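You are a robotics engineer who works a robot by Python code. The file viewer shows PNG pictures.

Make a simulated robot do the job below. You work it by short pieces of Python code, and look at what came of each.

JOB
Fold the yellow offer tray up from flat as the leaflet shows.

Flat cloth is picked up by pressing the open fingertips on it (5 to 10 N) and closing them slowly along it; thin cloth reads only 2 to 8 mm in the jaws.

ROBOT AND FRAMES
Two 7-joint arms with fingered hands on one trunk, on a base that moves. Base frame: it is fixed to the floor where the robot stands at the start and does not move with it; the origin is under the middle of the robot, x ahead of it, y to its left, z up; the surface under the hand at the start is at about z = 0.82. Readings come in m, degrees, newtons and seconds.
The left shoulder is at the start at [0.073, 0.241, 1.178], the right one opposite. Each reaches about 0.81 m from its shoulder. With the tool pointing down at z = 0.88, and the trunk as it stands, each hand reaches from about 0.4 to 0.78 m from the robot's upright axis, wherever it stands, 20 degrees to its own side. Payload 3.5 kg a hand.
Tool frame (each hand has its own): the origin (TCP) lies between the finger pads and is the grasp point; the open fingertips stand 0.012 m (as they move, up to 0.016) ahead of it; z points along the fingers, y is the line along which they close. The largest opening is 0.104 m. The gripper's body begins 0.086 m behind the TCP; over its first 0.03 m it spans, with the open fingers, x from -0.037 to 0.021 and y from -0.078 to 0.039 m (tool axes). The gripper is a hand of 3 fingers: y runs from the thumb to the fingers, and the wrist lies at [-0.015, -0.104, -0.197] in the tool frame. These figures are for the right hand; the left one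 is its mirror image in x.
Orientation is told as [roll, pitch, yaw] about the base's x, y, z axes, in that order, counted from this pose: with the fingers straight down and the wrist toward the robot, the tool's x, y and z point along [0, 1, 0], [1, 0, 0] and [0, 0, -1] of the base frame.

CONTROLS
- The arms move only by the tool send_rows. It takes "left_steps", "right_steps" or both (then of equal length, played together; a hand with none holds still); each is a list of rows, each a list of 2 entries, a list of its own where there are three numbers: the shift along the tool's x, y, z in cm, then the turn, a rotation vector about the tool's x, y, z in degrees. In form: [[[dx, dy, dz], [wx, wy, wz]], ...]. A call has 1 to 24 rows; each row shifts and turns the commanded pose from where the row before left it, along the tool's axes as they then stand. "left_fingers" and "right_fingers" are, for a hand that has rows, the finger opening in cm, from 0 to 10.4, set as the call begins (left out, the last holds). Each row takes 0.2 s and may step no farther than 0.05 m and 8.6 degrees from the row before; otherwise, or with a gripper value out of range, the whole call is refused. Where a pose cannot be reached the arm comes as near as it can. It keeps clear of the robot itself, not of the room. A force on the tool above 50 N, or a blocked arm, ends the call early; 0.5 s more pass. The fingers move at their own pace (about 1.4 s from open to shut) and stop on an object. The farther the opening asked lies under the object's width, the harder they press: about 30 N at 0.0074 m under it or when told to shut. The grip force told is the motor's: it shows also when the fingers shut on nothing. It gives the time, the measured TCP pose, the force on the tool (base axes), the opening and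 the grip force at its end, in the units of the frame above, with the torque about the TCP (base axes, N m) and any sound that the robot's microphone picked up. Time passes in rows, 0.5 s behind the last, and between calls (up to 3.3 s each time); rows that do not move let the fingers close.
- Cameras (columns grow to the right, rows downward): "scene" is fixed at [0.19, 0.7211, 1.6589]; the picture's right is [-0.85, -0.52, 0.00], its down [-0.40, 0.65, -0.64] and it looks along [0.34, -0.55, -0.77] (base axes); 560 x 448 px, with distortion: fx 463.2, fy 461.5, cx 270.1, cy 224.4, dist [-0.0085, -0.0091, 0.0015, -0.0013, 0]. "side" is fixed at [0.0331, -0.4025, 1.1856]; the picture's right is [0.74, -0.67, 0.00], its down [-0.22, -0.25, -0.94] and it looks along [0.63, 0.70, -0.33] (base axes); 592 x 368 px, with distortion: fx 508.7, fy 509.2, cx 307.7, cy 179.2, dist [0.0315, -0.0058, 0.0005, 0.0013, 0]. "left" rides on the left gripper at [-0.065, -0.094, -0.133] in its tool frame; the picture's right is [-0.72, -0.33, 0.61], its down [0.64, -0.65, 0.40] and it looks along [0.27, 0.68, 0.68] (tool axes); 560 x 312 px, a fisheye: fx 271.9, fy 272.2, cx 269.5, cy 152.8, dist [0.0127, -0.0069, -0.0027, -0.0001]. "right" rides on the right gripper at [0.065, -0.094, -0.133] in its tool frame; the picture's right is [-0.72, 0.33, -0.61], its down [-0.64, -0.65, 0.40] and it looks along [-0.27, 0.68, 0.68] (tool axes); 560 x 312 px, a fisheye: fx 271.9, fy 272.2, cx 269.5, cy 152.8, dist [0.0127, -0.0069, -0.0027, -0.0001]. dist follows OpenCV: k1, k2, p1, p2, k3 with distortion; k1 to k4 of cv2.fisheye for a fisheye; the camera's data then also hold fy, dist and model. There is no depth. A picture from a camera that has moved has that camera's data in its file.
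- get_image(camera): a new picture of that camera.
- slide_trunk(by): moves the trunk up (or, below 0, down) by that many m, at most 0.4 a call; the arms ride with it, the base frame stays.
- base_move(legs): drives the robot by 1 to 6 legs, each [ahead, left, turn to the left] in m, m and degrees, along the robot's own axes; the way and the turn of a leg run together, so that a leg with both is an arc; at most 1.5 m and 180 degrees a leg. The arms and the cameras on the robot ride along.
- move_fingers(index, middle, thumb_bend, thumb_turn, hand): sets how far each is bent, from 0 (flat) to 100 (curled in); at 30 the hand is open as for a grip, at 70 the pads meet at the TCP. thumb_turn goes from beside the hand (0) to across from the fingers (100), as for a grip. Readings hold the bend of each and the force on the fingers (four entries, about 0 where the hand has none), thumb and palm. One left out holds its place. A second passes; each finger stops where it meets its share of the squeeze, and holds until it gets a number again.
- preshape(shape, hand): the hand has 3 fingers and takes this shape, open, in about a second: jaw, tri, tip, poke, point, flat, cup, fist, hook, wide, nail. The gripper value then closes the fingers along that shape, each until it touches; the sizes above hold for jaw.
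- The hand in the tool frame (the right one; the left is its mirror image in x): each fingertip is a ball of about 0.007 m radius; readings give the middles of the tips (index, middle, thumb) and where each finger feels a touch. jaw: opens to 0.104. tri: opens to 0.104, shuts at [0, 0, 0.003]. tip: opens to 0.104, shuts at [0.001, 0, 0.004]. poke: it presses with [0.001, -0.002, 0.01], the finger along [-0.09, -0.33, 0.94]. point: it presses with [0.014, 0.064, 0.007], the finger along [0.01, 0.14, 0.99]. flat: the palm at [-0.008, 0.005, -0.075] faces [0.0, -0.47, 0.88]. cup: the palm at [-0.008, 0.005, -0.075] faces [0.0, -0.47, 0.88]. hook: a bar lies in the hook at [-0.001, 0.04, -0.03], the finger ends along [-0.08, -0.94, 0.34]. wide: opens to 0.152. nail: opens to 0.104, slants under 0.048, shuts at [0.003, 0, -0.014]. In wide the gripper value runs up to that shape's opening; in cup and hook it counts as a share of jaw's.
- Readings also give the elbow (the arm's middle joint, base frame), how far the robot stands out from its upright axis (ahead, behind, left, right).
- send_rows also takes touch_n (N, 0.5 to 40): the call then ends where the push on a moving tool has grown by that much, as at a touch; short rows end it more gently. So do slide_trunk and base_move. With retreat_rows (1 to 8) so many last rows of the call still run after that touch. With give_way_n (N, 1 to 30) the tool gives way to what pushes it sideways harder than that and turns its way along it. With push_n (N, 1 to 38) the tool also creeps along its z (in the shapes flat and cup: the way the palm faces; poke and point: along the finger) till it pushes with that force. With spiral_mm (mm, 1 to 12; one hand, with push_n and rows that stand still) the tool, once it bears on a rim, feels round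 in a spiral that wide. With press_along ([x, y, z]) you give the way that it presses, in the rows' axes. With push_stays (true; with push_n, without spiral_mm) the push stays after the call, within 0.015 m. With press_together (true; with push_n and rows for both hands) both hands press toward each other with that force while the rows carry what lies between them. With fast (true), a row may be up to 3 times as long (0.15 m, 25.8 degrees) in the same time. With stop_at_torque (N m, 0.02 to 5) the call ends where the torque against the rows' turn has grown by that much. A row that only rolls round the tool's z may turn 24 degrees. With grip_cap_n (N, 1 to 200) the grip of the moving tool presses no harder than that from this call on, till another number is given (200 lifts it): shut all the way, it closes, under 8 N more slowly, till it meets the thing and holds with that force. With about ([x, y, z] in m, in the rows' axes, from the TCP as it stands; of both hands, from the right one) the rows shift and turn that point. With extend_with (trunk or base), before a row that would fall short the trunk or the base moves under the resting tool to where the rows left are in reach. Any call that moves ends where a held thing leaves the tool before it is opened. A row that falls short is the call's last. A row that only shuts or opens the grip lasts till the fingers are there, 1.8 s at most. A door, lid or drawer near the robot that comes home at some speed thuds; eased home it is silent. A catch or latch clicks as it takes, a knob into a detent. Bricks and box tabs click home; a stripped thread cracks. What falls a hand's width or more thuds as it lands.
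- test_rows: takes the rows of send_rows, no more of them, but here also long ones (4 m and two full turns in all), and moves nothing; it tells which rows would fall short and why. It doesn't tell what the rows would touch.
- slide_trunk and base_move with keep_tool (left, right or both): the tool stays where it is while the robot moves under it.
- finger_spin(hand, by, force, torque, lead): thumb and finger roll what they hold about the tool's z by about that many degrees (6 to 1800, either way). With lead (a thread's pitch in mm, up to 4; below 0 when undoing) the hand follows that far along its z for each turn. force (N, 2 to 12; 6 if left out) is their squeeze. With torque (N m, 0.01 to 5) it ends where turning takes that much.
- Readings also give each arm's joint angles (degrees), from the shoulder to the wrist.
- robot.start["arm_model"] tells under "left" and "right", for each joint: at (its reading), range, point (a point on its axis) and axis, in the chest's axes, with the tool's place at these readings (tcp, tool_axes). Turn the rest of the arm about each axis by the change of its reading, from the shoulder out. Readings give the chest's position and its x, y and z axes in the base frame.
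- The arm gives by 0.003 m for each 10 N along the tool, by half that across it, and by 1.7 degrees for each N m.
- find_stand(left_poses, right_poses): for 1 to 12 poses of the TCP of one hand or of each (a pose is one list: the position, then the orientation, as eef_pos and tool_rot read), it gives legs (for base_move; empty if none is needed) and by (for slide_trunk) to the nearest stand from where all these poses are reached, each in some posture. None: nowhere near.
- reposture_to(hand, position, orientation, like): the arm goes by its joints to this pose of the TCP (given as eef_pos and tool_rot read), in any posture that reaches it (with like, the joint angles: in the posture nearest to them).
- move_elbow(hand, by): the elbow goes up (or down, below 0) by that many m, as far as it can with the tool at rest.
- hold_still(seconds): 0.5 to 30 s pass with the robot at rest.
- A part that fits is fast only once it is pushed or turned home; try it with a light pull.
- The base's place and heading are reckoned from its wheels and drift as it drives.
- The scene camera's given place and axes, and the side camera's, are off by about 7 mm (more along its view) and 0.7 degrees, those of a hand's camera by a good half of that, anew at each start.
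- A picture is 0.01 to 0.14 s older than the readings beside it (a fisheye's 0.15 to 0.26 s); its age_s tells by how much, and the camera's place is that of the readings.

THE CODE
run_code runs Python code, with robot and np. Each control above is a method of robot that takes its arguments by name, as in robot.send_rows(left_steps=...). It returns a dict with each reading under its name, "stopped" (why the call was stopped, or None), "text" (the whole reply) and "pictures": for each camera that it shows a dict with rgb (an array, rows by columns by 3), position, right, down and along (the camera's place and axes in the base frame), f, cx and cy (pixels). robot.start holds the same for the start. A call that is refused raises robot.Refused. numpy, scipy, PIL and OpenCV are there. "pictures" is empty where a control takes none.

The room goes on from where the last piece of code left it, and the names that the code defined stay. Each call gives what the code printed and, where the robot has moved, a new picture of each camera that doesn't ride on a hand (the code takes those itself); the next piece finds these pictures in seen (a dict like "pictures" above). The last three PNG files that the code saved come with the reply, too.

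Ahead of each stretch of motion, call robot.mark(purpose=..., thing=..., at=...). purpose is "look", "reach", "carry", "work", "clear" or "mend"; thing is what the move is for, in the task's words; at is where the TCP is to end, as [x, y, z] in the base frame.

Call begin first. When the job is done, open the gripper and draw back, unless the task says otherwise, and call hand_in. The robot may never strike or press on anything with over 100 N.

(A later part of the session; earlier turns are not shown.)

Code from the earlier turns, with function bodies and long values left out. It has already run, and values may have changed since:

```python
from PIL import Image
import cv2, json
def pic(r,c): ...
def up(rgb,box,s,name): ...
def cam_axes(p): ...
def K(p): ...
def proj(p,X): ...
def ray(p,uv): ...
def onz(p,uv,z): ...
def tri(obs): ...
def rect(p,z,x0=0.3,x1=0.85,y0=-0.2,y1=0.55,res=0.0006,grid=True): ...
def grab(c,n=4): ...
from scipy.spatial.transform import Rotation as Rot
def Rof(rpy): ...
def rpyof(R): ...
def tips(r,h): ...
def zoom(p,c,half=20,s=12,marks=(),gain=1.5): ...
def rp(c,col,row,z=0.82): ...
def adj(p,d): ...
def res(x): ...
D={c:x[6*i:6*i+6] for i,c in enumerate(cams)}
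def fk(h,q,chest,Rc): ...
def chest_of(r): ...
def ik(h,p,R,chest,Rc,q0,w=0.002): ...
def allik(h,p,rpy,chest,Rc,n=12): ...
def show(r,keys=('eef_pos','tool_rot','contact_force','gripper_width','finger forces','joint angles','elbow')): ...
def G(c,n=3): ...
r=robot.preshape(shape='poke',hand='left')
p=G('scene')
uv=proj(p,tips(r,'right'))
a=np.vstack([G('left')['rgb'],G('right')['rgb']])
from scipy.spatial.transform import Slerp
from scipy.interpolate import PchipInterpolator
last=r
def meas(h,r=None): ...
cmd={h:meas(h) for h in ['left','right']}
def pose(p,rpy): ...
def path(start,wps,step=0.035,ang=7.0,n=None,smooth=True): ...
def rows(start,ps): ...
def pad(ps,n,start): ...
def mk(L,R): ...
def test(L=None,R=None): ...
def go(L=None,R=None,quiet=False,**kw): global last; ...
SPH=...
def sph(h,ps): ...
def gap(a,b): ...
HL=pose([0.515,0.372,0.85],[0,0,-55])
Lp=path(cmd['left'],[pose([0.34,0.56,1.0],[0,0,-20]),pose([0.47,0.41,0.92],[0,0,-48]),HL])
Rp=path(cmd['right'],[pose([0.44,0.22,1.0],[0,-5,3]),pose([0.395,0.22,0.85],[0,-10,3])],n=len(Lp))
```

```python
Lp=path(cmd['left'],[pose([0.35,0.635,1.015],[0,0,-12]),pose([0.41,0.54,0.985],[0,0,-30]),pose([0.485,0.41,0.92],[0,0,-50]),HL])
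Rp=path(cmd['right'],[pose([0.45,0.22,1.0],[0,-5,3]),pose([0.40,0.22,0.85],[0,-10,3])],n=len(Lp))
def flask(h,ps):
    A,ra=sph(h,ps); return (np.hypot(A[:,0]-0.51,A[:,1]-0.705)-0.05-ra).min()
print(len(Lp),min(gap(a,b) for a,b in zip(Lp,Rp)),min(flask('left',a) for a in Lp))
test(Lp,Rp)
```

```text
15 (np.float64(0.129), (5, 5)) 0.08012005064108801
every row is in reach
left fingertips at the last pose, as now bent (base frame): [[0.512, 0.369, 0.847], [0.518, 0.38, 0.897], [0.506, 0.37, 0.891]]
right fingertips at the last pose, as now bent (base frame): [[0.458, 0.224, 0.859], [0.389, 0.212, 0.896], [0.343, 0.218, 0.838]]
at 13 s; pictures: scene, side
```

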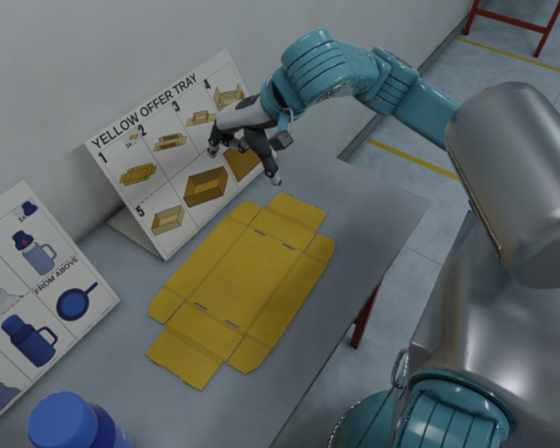

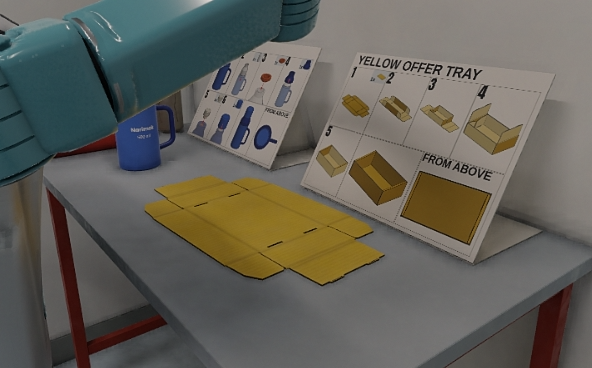

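```python
robot.mark(purpose='reach',thing='yellow offer tray',at=[0.40,0.22,0.85])
r=go(Lp,Rp,right_fingers=4.0)
print(r['right_fingertips'],tips(r,'right'),tips(r,'left'))
def look(c,X,half=50,s=9,name='a.png',marks=(),n=3):
    p=G(c,n); uv=proj(p,np.array(X)); 
    Image.fromarray(zoom(p,uv,half,s,marks=[proj(p,np.array(m)) for m in marks])).save(name); return p
T=tips(r,'right')
look('side',T.mean(0),45,11,'a.png',marks=list(T)+list(tips(r,'left')))
look('scene',T.mean(0),45,11,'b.png',marks=list(T))
def hands(name='c.png',s=2):
    pl,pr=G('left'),G('right'); a=np.vstack([pl['rgb'],pr['rgb']])
    up(np.clip(a*1.4,0,255).astype(np.uint8),(0,0,560,624),s,name); return pl,pr
pl,pr=hands()
```

```text
left err mm [-2.3 -1.2 -0.9] deg [ 0.2  0.5 -0.1]
right err mm [-1.   2.8  0.2] deg [ 0. -0. -0.]
t 16.8 stopped None
  left {'eef_pos': [0.5127, 0.3708, 0.8491], 'tool_rot': [-0.3, 0.4, -55.1], 'contact_force': [0.0, 0.4, -0.5], 'gripper_width': 0.0001, 'finger forces': [0.0, 0.1, 0.0, 0.1, 0.1, 0.0], 'joint angles': [-56.1, 144.0, 50.5, 109.9, 84.4, -24.3, 21.4], 'elbow': [0.3437, 0.6739, 1.1808]}
  right {'eef_pos': [0.399, 0.2228, 0.8502], 'tool_rot': [0.0, -10.0, 3.0], 'contact_force': [-0.4, 0.8, 0.1], 'gripper_width': 0.0392, 'finger forces': [0.0, 0.0, 0.0, 0.1, 0.1, 0.0], 'joint angles': [99.7, 19.6, -108.2, 141.0, 32.9, -104.6, 119.0], 'elbow': [0.3873, -0.0409, 1.082]}
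   > left joints allow a turn about the tool's z of: [0.0, 0.0]
   > right joints allow a turn about the tool's z of: [50.0, -90.0]
[[0.001, 0.027, -0.0139], [-0.0093, -0.0046, -0.0473], [0.0012, -0.0283, -0.0154]] [[0.42309063 0.22506391 0.86857733]
 [0.38676051 0.21284579 0.89598263]
 [0.36843482 0.22239979 0.8604518 ]] [[0.51130544 0.36875354 0.84630587]
 [0.51752187 0.37864537 0.89558322]
 [0.50682913 0.37050152 0.89004941]]
at 17 s; pictures: scene, side, a.png, b.png, c.png
```

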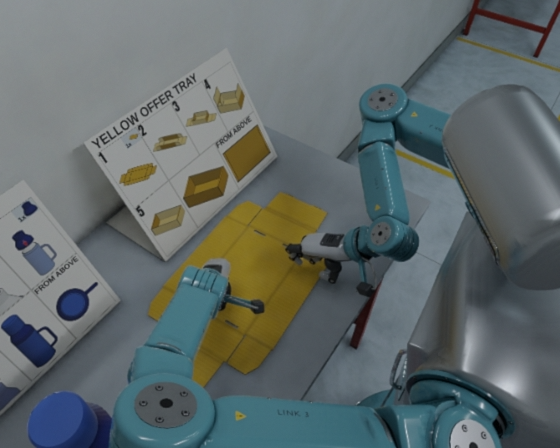

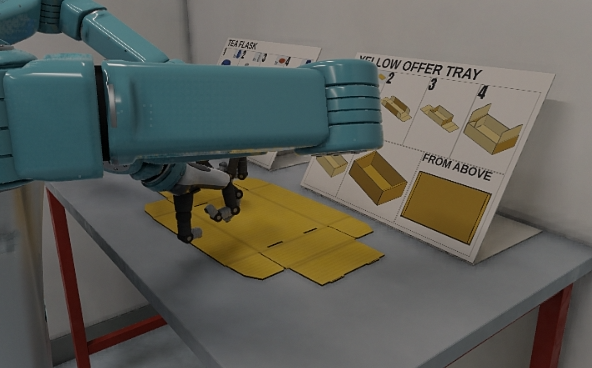

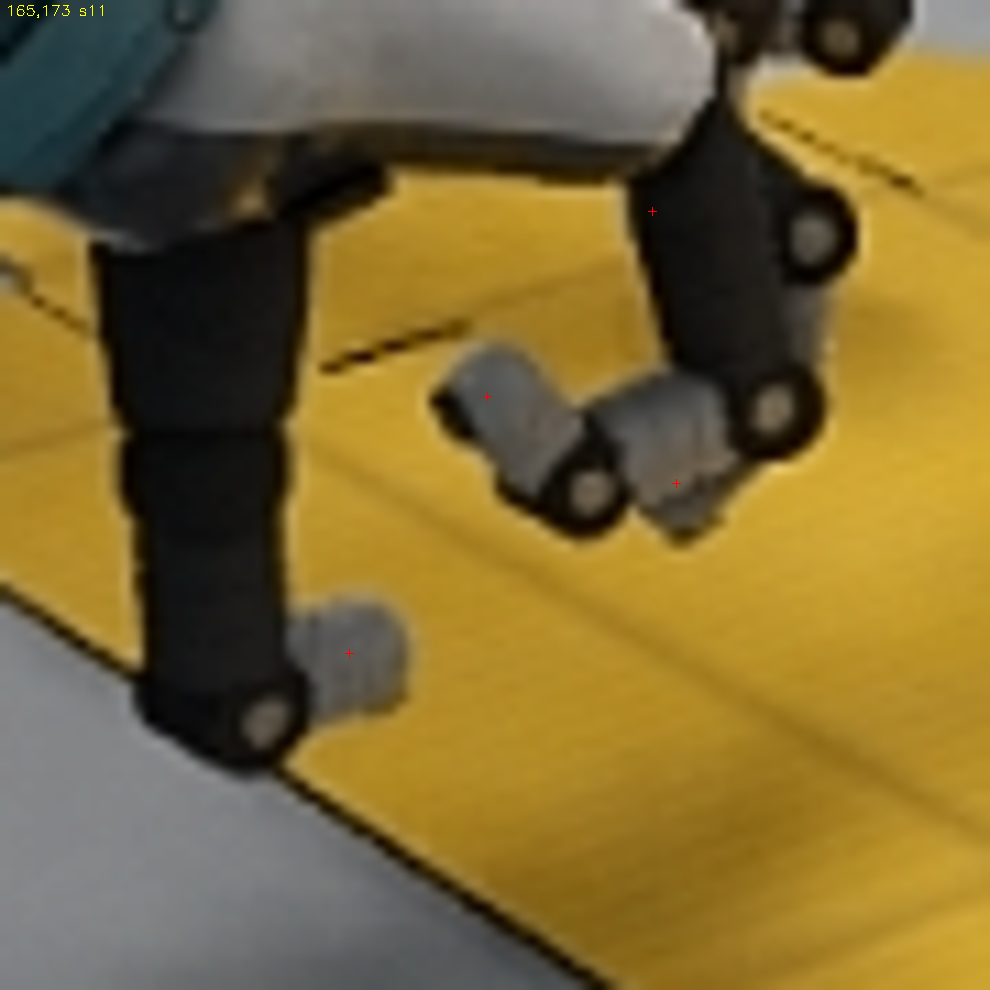

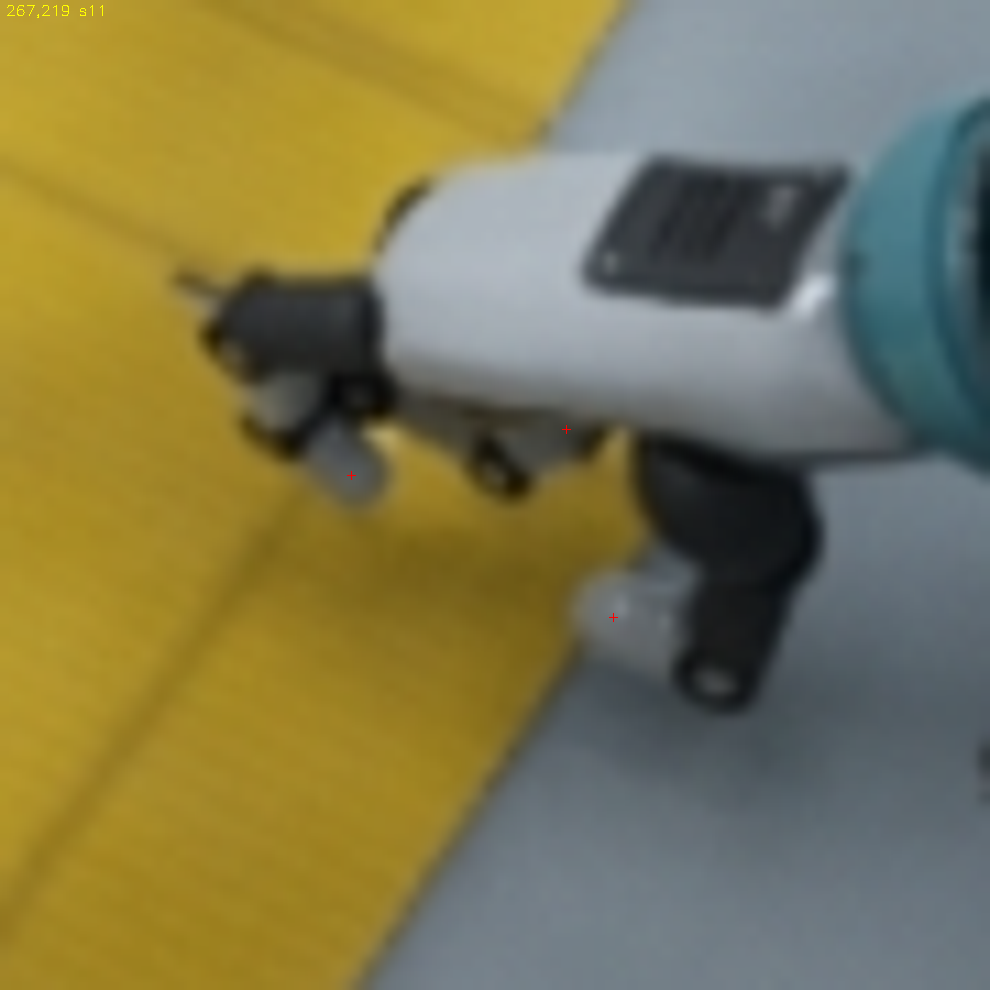

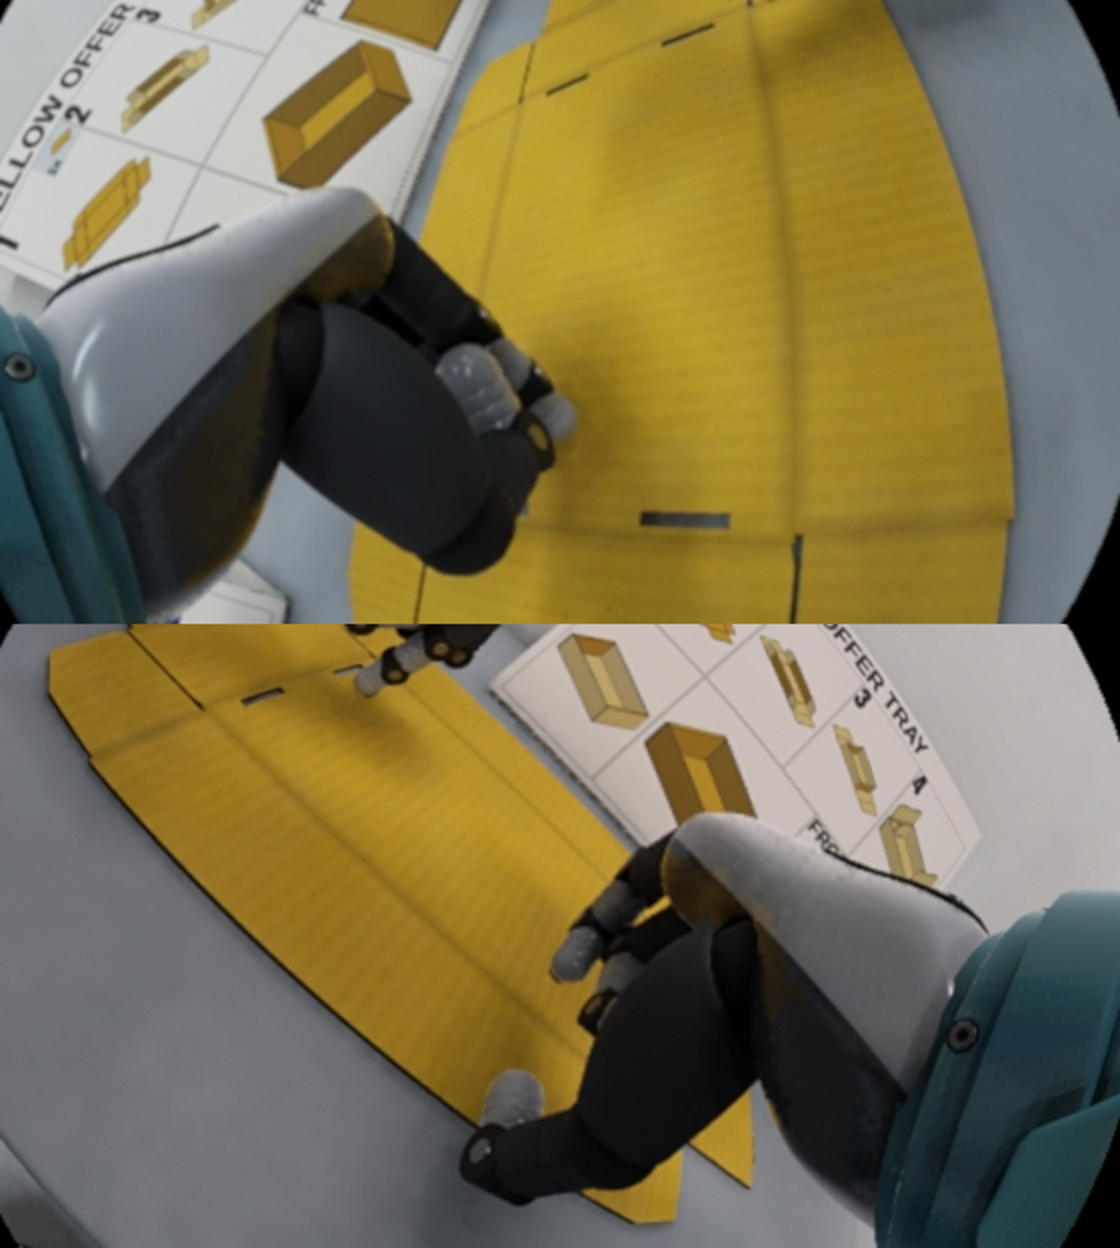

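```python
pr=G('right',6); ps_=G('side',6); pc=G('scene',6)
T=tips(r,'right')
uv=proj(pr,T)
Image.fromarray(np.hstack([zoom(pr,uv[0]+[10,-10],35,9,marks=uv,gain=2),zoom(pr,uv[2]+[0,15],35,9,marks=uv,gain=2)])).save('a.png')
uv=proj(ps_,T)
Image.fromarray(np.hstack([zoom(ps_,uv[0],18,18,marks=uv,gain=3),zoom(ps_,uv[2]+[-5,0],18,18,marks=uv,gain=3)])).save('b.png')
X,e=tri([(pc,(331.5,280.3)),(pr,(239.5,263.5))]); p0,Rr=meas('right'); print(e,Rr.T@(X-p0))
v=ray(ps_,(188.6,237.95)); o=Rr.T@(ps_['position']-p0); v=Rr.T@v
for xx in [-0.007,-0.009,-0.011]: print(o+v*(xx-o[0])/v[0])
Image.fromarray(rect(pr,0.8224,x0=0.35,x1=0.7,y0=0.05,y1=0.56,res=0.0004)).save('c.png')
```

```text
[array([-0.2,  0.6]), array([2.5, 0.3])] [ 0.00655273 -0.05026639 -0.02007123]
[-0.007      -0.04671236 -0.01796195]
[-0.009      -0.04767961 -0.0192506 ]
[-0.011      -0.04864687 -0.02053925]
at 17 s; pictures: a.png, b.png, c.png
```

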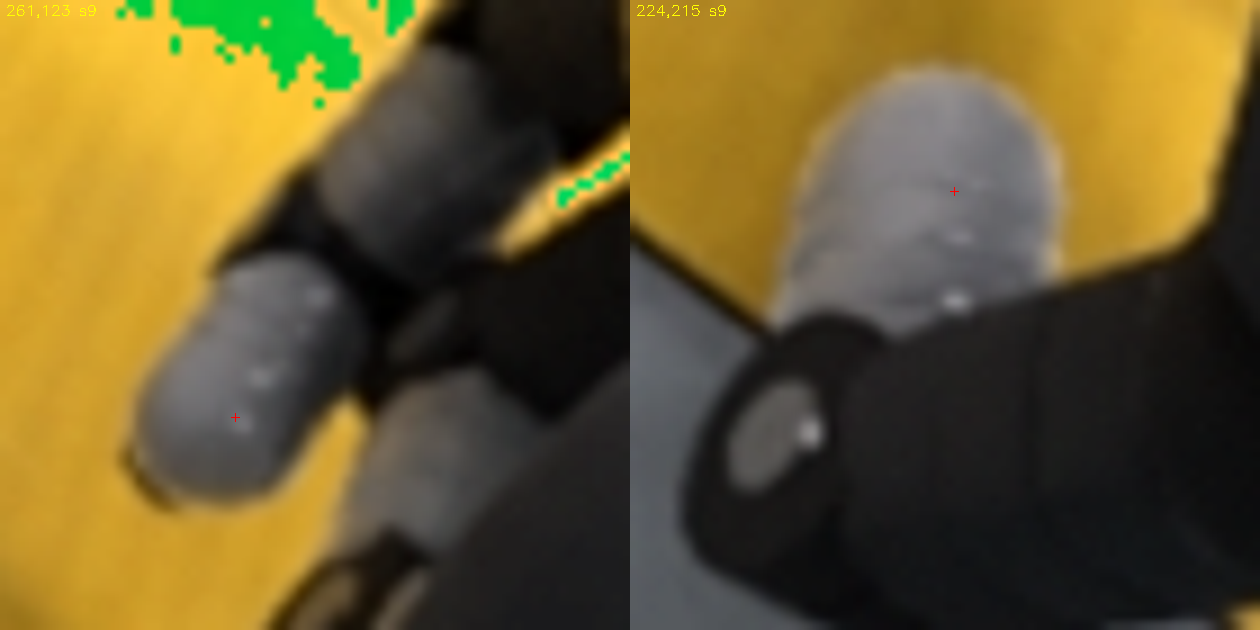

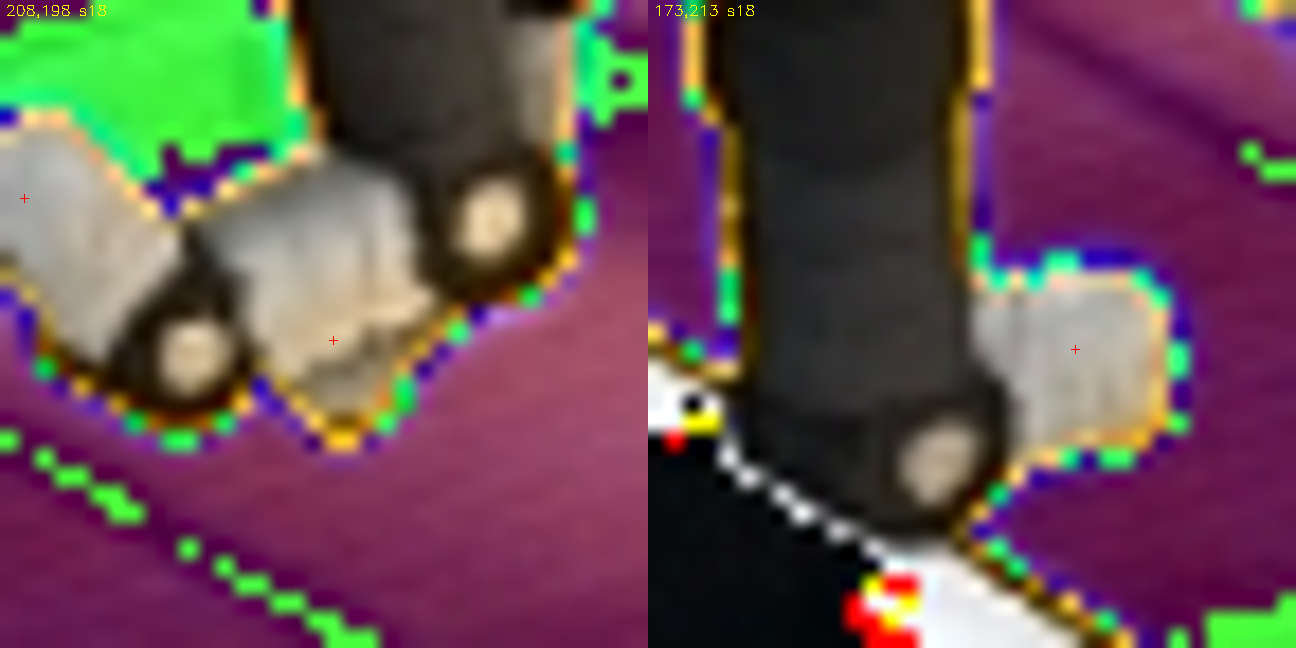

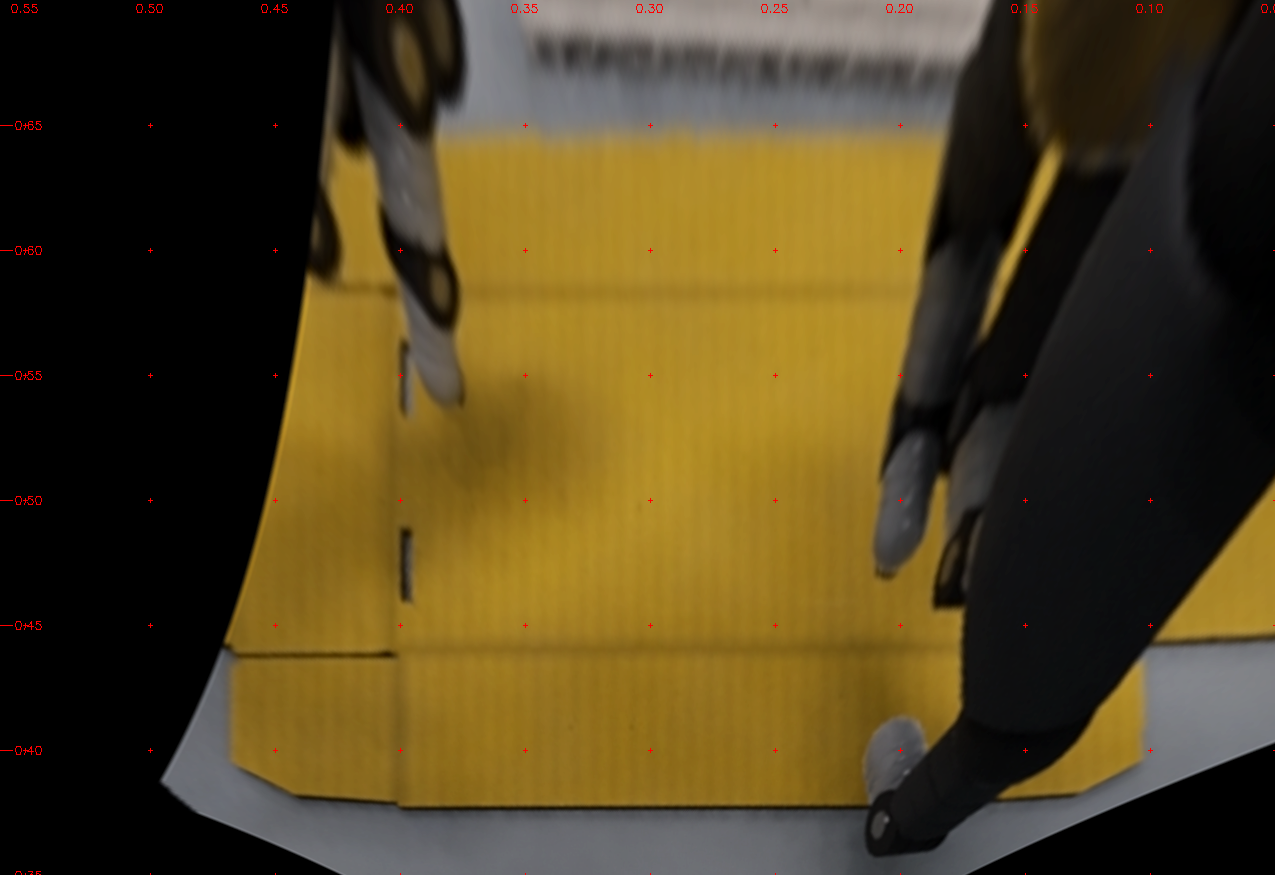

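```python
def zoom(p,c,half=20,s=12,marks=(),gain=1.5):
    x0=int(c[0])-half;y0=int(c[1])-half
    im=Image.fromarray(np.clip(p['rgb'].astype(float)*gain,0,255).astype(np.uint8)).crop((x0,y0,x0+2*half,y0+2*half)).resize((2*half*s,2*half*s),Image.BICUBIC)
    a=np.array(im)
    for m in marks:
        cv2.drawMarker(a,(int((m[0]-x0+.5)*s),int((m[1]-y0+.5)*s)),(255,0,0),cv2.MARKER_CROSS,9,1)
    cv2.putText(a,'%d,%d s%d'%(x0,y0,s),(5,15),0,0.5,(255,255,0),1)
    return a
def at(tip,P,rpy):
    R=Rof(rpy) if np.shape(rpy)==(3,) else rpy
    return (np.array(P,float)-R@np.array(tip),R)
def shift(h,d,n=1): return [(cmd[h][0]+np.array(d)*(i+1)/n,cmd[h][1]) for i in range(n)]
def along(h,v): return [float(a) for a in cmd[h][1].T@np.array(v,float)]
TH=np.array([0.0012,-0.0283,-0.0154]); IX=np.array([0.001,0.027,-0.0139])
cmd['left']=meas('left'); cmd['right']=meas('right')
robot.mark(purpose='reach',thing='yellow offer tray: floor and near wall',at=[0.39,0.222,0.82])
r=go(shift('left',[0,0,-0.012],3),path(cmd['right'],[at(TH,[0.362,0.222,0.835],[0,-4.5,2])],n=3))
robot.mark(purpose='work',thing='yellow offer tray: hold the floor down',at=[0.513,0.371,0.833])
r=go(L=shift('left',[0,0,0],6),push_n=8,push_stays=True,press_along=along('left',[0,0,-1]))
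print(tips(r,'left'),tips(r,'right'))
```

```text
left err mm [-0.9  0.4 -0.4] deg [ 0.  -0.2  0.2]
right err mm [ 1.5 -0.7 -1.3] deg [-0.   0.1 -0. ]
t 17.7 stopped None
  left {'eef_pos': [0.5118, 0.3712, 0.8367], 'tool_rot': [-0.1, 0.3, -54.9], 'contact_force': [0.8, 0.0, -0.5], 'gripper_width': 0.0001, 'finger forces': [0.0, 0.1, 0.1, 0.1, 0.0, 0.0], 'joint angles': [-57.5, 144.4, 49.9, 109.7, 81.1, -23.3, 23.8], 'elbow': [0.3416, 0.6718, 1.1766]}
  right {'eef_pos': [0.3929, 0.2211, 0.8206], 'tool_rot': [0.0, -4.4, 2.0], 'contact_force': [-0.1, -0.6, 0.4], 'gripper_width': 0.0392, 'finger forces': [0.0, 0.1, 0.0, 0.0, 0.0, 0.0], 'joint angles': [96.3, 20.5, -108.8, 137.9, 33.9, -101.0, 117.8], 'elbow': [0.3885, -0.0475, 1.0659]}
   > left joints allow a turn about the tool's z of: [0.0, 0.0]
   > right joints allow a turn about the tool's z of: [50.0, -90.0]
t 19.1 stopped None
  left {'eef_pos': [0.5123, 0.3693, 0.8335], 'tool_rot': [-0.1, -0.2, -55.0], 'contact_force': [-0.7, -0.3, 8.0], 'gripper_width': 0.0001, 'finger forces': [7.0, 0.0, 0.1, 0.0, 0.0, 0.0], 'joint angles': [-58.2, 144.4, 49.8, 109.5, 79.4, -22.5, 24.9], 'elbow': [0.3405, 0.6723, 1.1716]}
  right {'eef_pos': [0.3926, 0.221, 0.8208], 'tool_rot': [0.0, -4.5, 2.0], 'contact_force': [0.1, 0.0, 0.8], 'gripper_width': 0.0392, 'finger forces': [0.0, 0.0, 0.0, 0.0, 0.0, 0.0], 'joint angles': [96.3, 20.6, -108.8, 137.9, 33.9, -100.9, 117.8], 'elbow': [0.3885, -0.0475, 1.0659]}
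   > left joints allow a turn about the tool's z of: [0.0, 0.0]
[[0.51013082 0.36837917 0.83060229]
 [0.51669615 0.37745938 0.87997137]
 [0.50606684 0.36926043 0.8743969 ]] [[0.41837555 0.22290071 0.83677555]
 [0.38463268 0.21141611 0.86759328]
 [0.36315501 0.22117249 0.83393213]]
at 19 s; pictures: scene, side
```

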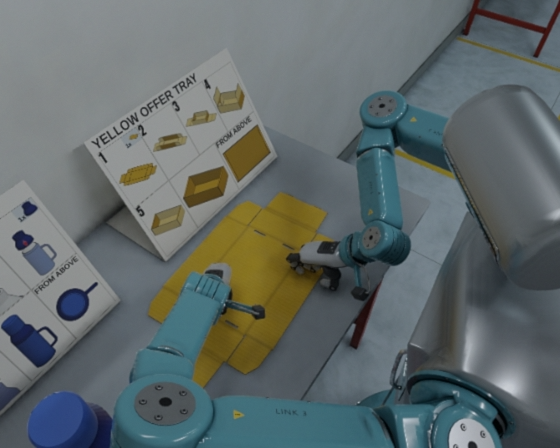

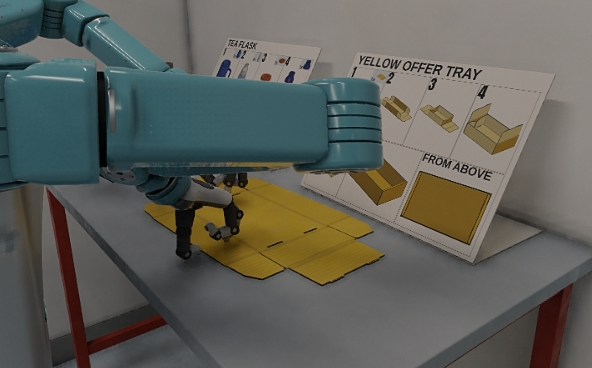

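```python
def brief(r,h):
    print(h,'t',r['t'],r['stopped'],'pos',r[h+'_eef_pos'],r[h+'_tool_rot'],'F',r[h+'_contact_force'],'ff',r[h+'_finger forces'],'tips',np.round(tips(r,h)[[0,2]],4).tolist())
    for l in r['text'].split('\n'):
        if not l.startswith(('left_','right_','t:','trunk travel','stands','chest','robot x')) and 'joints allow' not in l: print('   >',l)
    if 'touch' in r['text']: print([l for l in r['text'].split('\n') if 'touch' in l])
robot.mark(purpose='work',thing='yellow offer tray: nail under the near wall',at=[0.402,0.221,0.817])
cmd['right']=meas('right')
r=go(R=shift('right',[0,0,-0.002],1)+[(cmd['right'][0]+[0,0,-0.002],cmd['right'][1])]*4,push_n=2.5,press_along=along('right',[0,0,-1]),quiet=True); brief(r,'right')
r=go(R=shift('right',[0.009,0,0],5),push_n=2.5,press_along=along('right',[0,0,-1]),quiet=True); brief(r,'right'); brief(r,'left')
T=tips(r,'right')
look('side',T[2],25,20,'a.png',marks=list(T),n=5)
look('right',T[2],60,8,'b.png',marks=list(T),n=3)
```

```text
right t 20.7 None pos [0.3917, 0.2221, 0.8161] [-0.1, -4.6, 2.1] F [0.5, 0.3, 0.8] ff [0.0, 0.0, 0.0, 0.0, 0.6, 0.0] tips [[0.4174, 0.2241, 0.8321], [0.3631, 0.222, 0.8296]]
['left_touch: [[-0.0043, 0.0033, 0.0102], -, -]', 'right_touch: [-, -, [-0.0019, -0.0296, -0.007]]']
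right t 22.2 None pos [0.4005, 0.2206, 0.8145] [-0.1, -4.5, 2.1] F [-0.2, 0.8, 2.2] ff [0.0, 0.1, 0.0, 0.0, 1.8, 0.0] tips [[0.4263, 0.2226, 0.8305], [0.371, 0.2206, 0.8277]]
['left_touch: [[-0.0055, 0.0026, 0.0104], -, -]', 'right_touch: [-, -, [-0.0021, -0.0298, -0.0069]]']
left t 22.2 None pos [0.5126, 0.371, 0.8333] [-0.2, -0.2, -55.0] F [-1.5, 1.6, 8.3] ff [8.5, 0.0, 0.0, 0.0, 0.0, 0.0] tips [[0.5118, 0.369, 0.8303], [0.5064, 0.371, 0.8742]]
['left_touch: [[-0.0055, 0.0026, 0.0104], -, -]', 'right_touch: [-, -, [-0.0021, -0.0298, -0.0069]]']
at 22 s; pictures: scene, side, a.png, b.png
```

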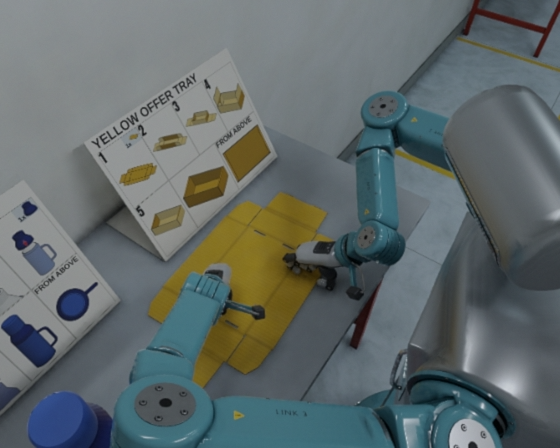

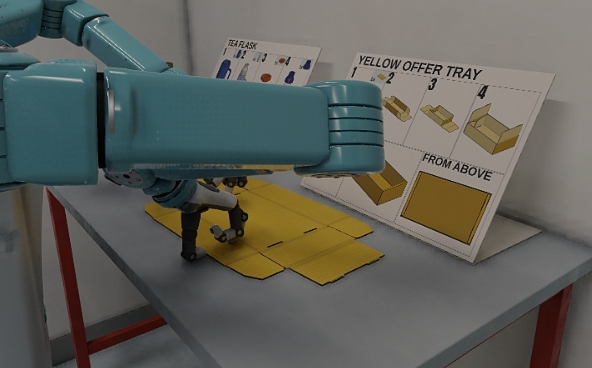

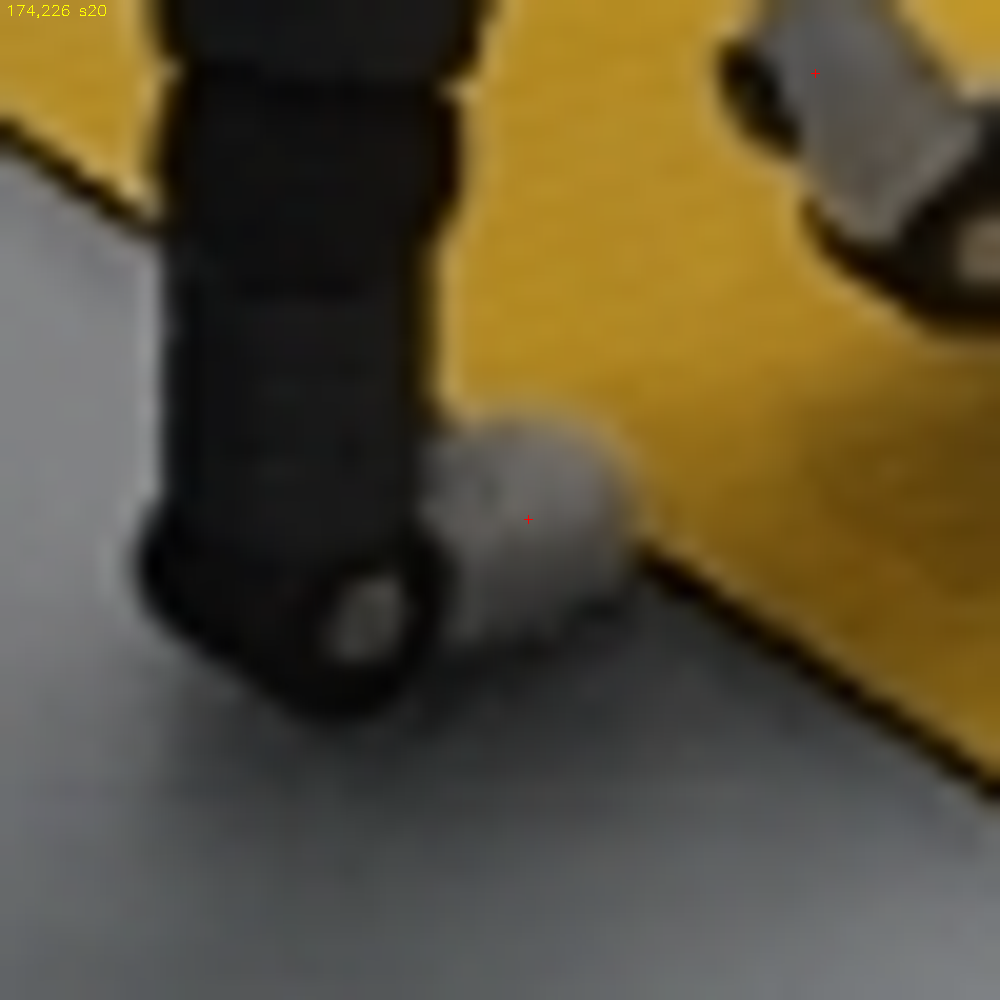

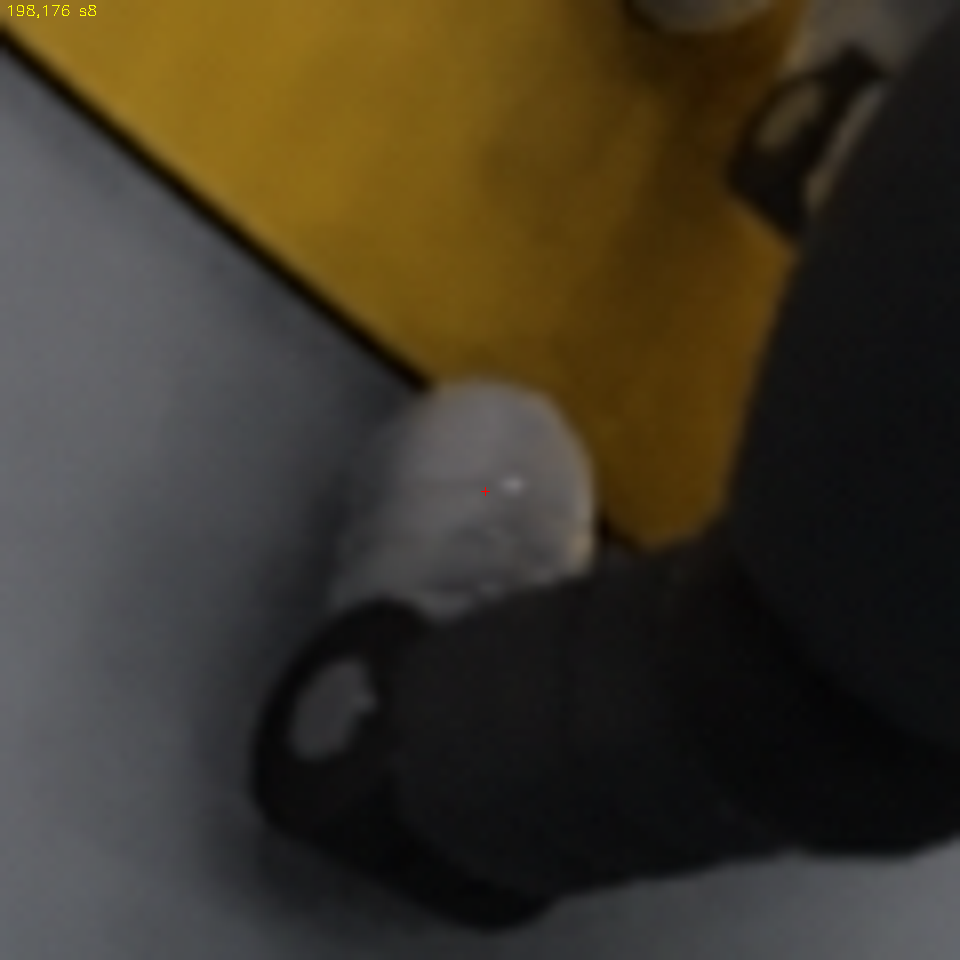

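```python
r=go(R=shift('right',[0.006,0,0],4),push_n=2.5,press_along=along('right',[0,0,-1]),quiet=True); brief(r,'right'); brief(r,'left')
T=tips(r,'right')
look('side',T[2],25,20,'a.png',marks=list(T),n=5)
look('right',T[2],60,8,'b.png',marks=list(T),n=3)
```

```text
right t 23.6 None pos [0.4069, 0.2208, 0.8149] [-0.1, -4.4, 2.0] F [-2.8, -0.9, 1.8] ff [0.2, 0.0, 0.0, 0.0, 4.4, 0.1] tips [[0.4327, 0.2227, 0.8308], [0.3789, 0.2224, 0.8272]]
['left_touch: [[-0.0045, 0.0043, 0.0113], -, -]', 'right_touch: [-, -, [-0.0021, -0.0271, -0.0067]]']
left t 23.6 None pos [0.5125, 0.3711, 0.8332] [-0.1, -0.3, -55.0] F [1.4, -0.7, 6.8] ff [6.2, 0.0, 0.0, 0.0, 0.0, 0.0] tips [[0.5104, 0.3699, 0.8301], [0.5062, 0.3711, 0.8741]]
['left_touch: [[-0.0045, 0.0043, 0.0113], -, -]', 'right_touch: [-, -, [-0.0021, -0.0271, -0.0067]]']
at 24 s; pictures: scene, side, a.png, b.png
```

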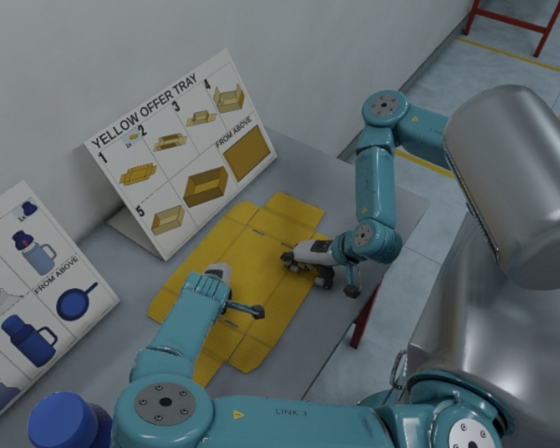

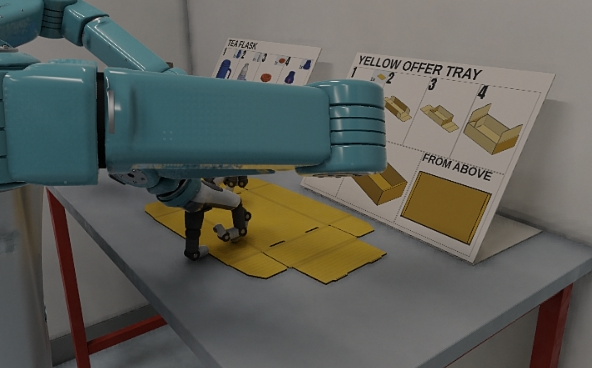

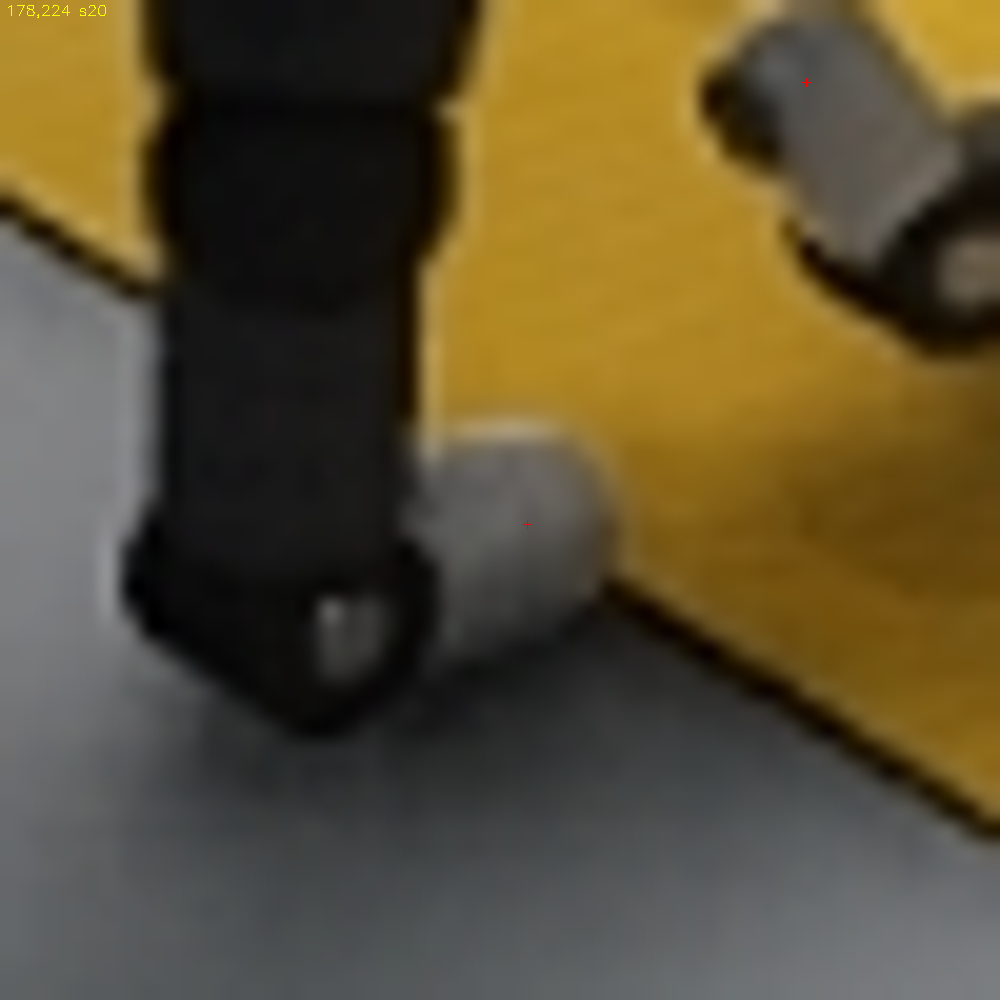

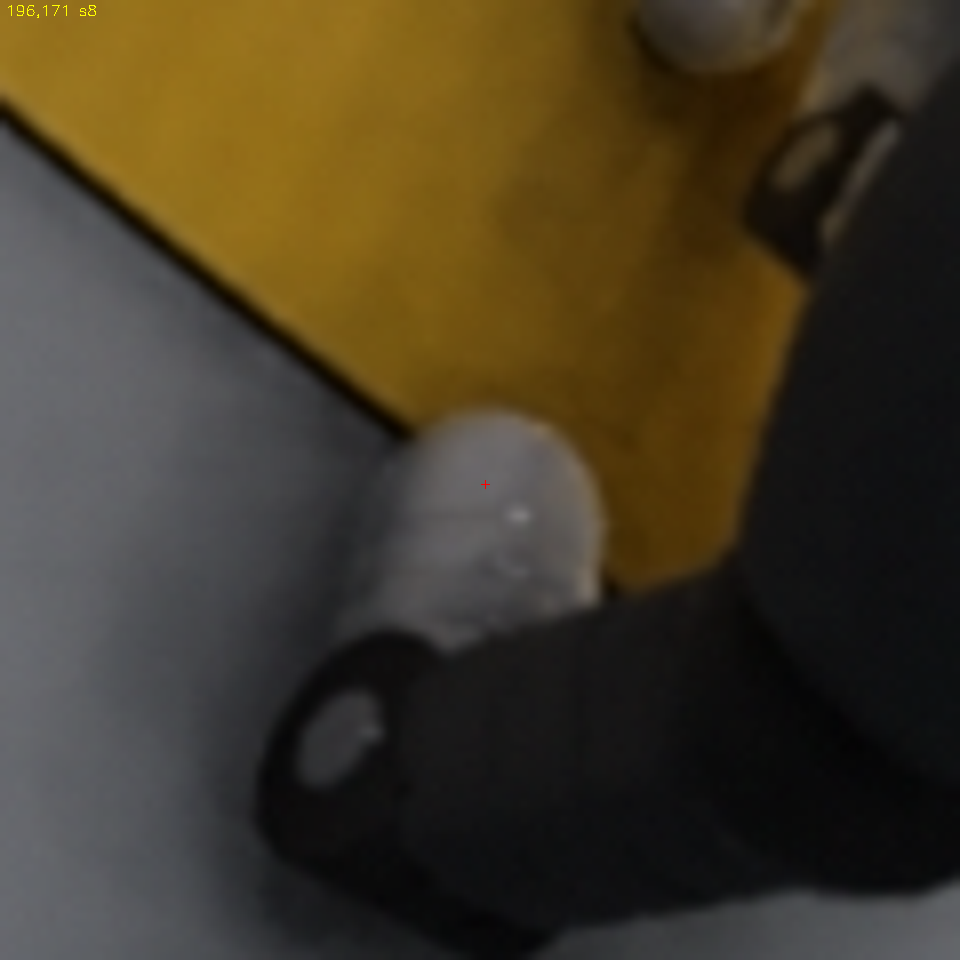

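```python
def arc(h,th0,th1,n,rad=0.063,u=(1,0,0),extra=0.0):
    u=np.array(u,float); p,R=cmd[h]; out=[]
    for i in range(1,n+1):
        t=np.radians(th0+(th1-th0)*i/n); t0=np.radians(th0); rr=rad-extra*i/n
        out.append((p+u*(rad*np.cos(t0)-rr*np.cos(t))+np.array([0,0,rr*np.sin(t)-rad*np.sin(t0)]),R))
    return out
robot.mark(purpose='work',thing='yellow offer tray: fold the near long wall up',at=[0.411,0.221,0.832])
r=go(R=arc('right',0,16,5,extra=0.001),quiet=True); brief(r,'right'); brief(r,'left')
T=tips(r,'right')
look('side',T[2],50,10,'a.png',marks=list(T),n=3)
look('right',T[2],120,4,'b.png',marks=list(T),n=3)
```

```text
right t 25.3 None pos [0.4099, 0.2183, 0.8301] [-0.2, -4.6, 2.1] F [0.1, 0.5, 0.2] ff [0.0, 0.0, 0.1, 0.1, 0.0, 0.0] tips [[0.4356, 0.2203, 0.8461], [0.3802, 0.219, 0.8428]]
['left_touch: [[-0.0068, -0.0069, 0.0078], -, -]']
left t 25.3 None pos [0.514, 0.3692, 0.8305] [-0.1, -0.2, -55.0] F [2.2, -2.0, 6.5] ff [6.8, 0.0, 0.1, 0.1, 0.0, 0.0] tips [[0.5058, 0.373, 0.8315], [0.5078, 0.3692, 0.8714]]
['left_touch: [[-0.0068, -0.0069, 0.0078], -, -]']
at 25 s; pictures: scene, side, a.png, b.png
```

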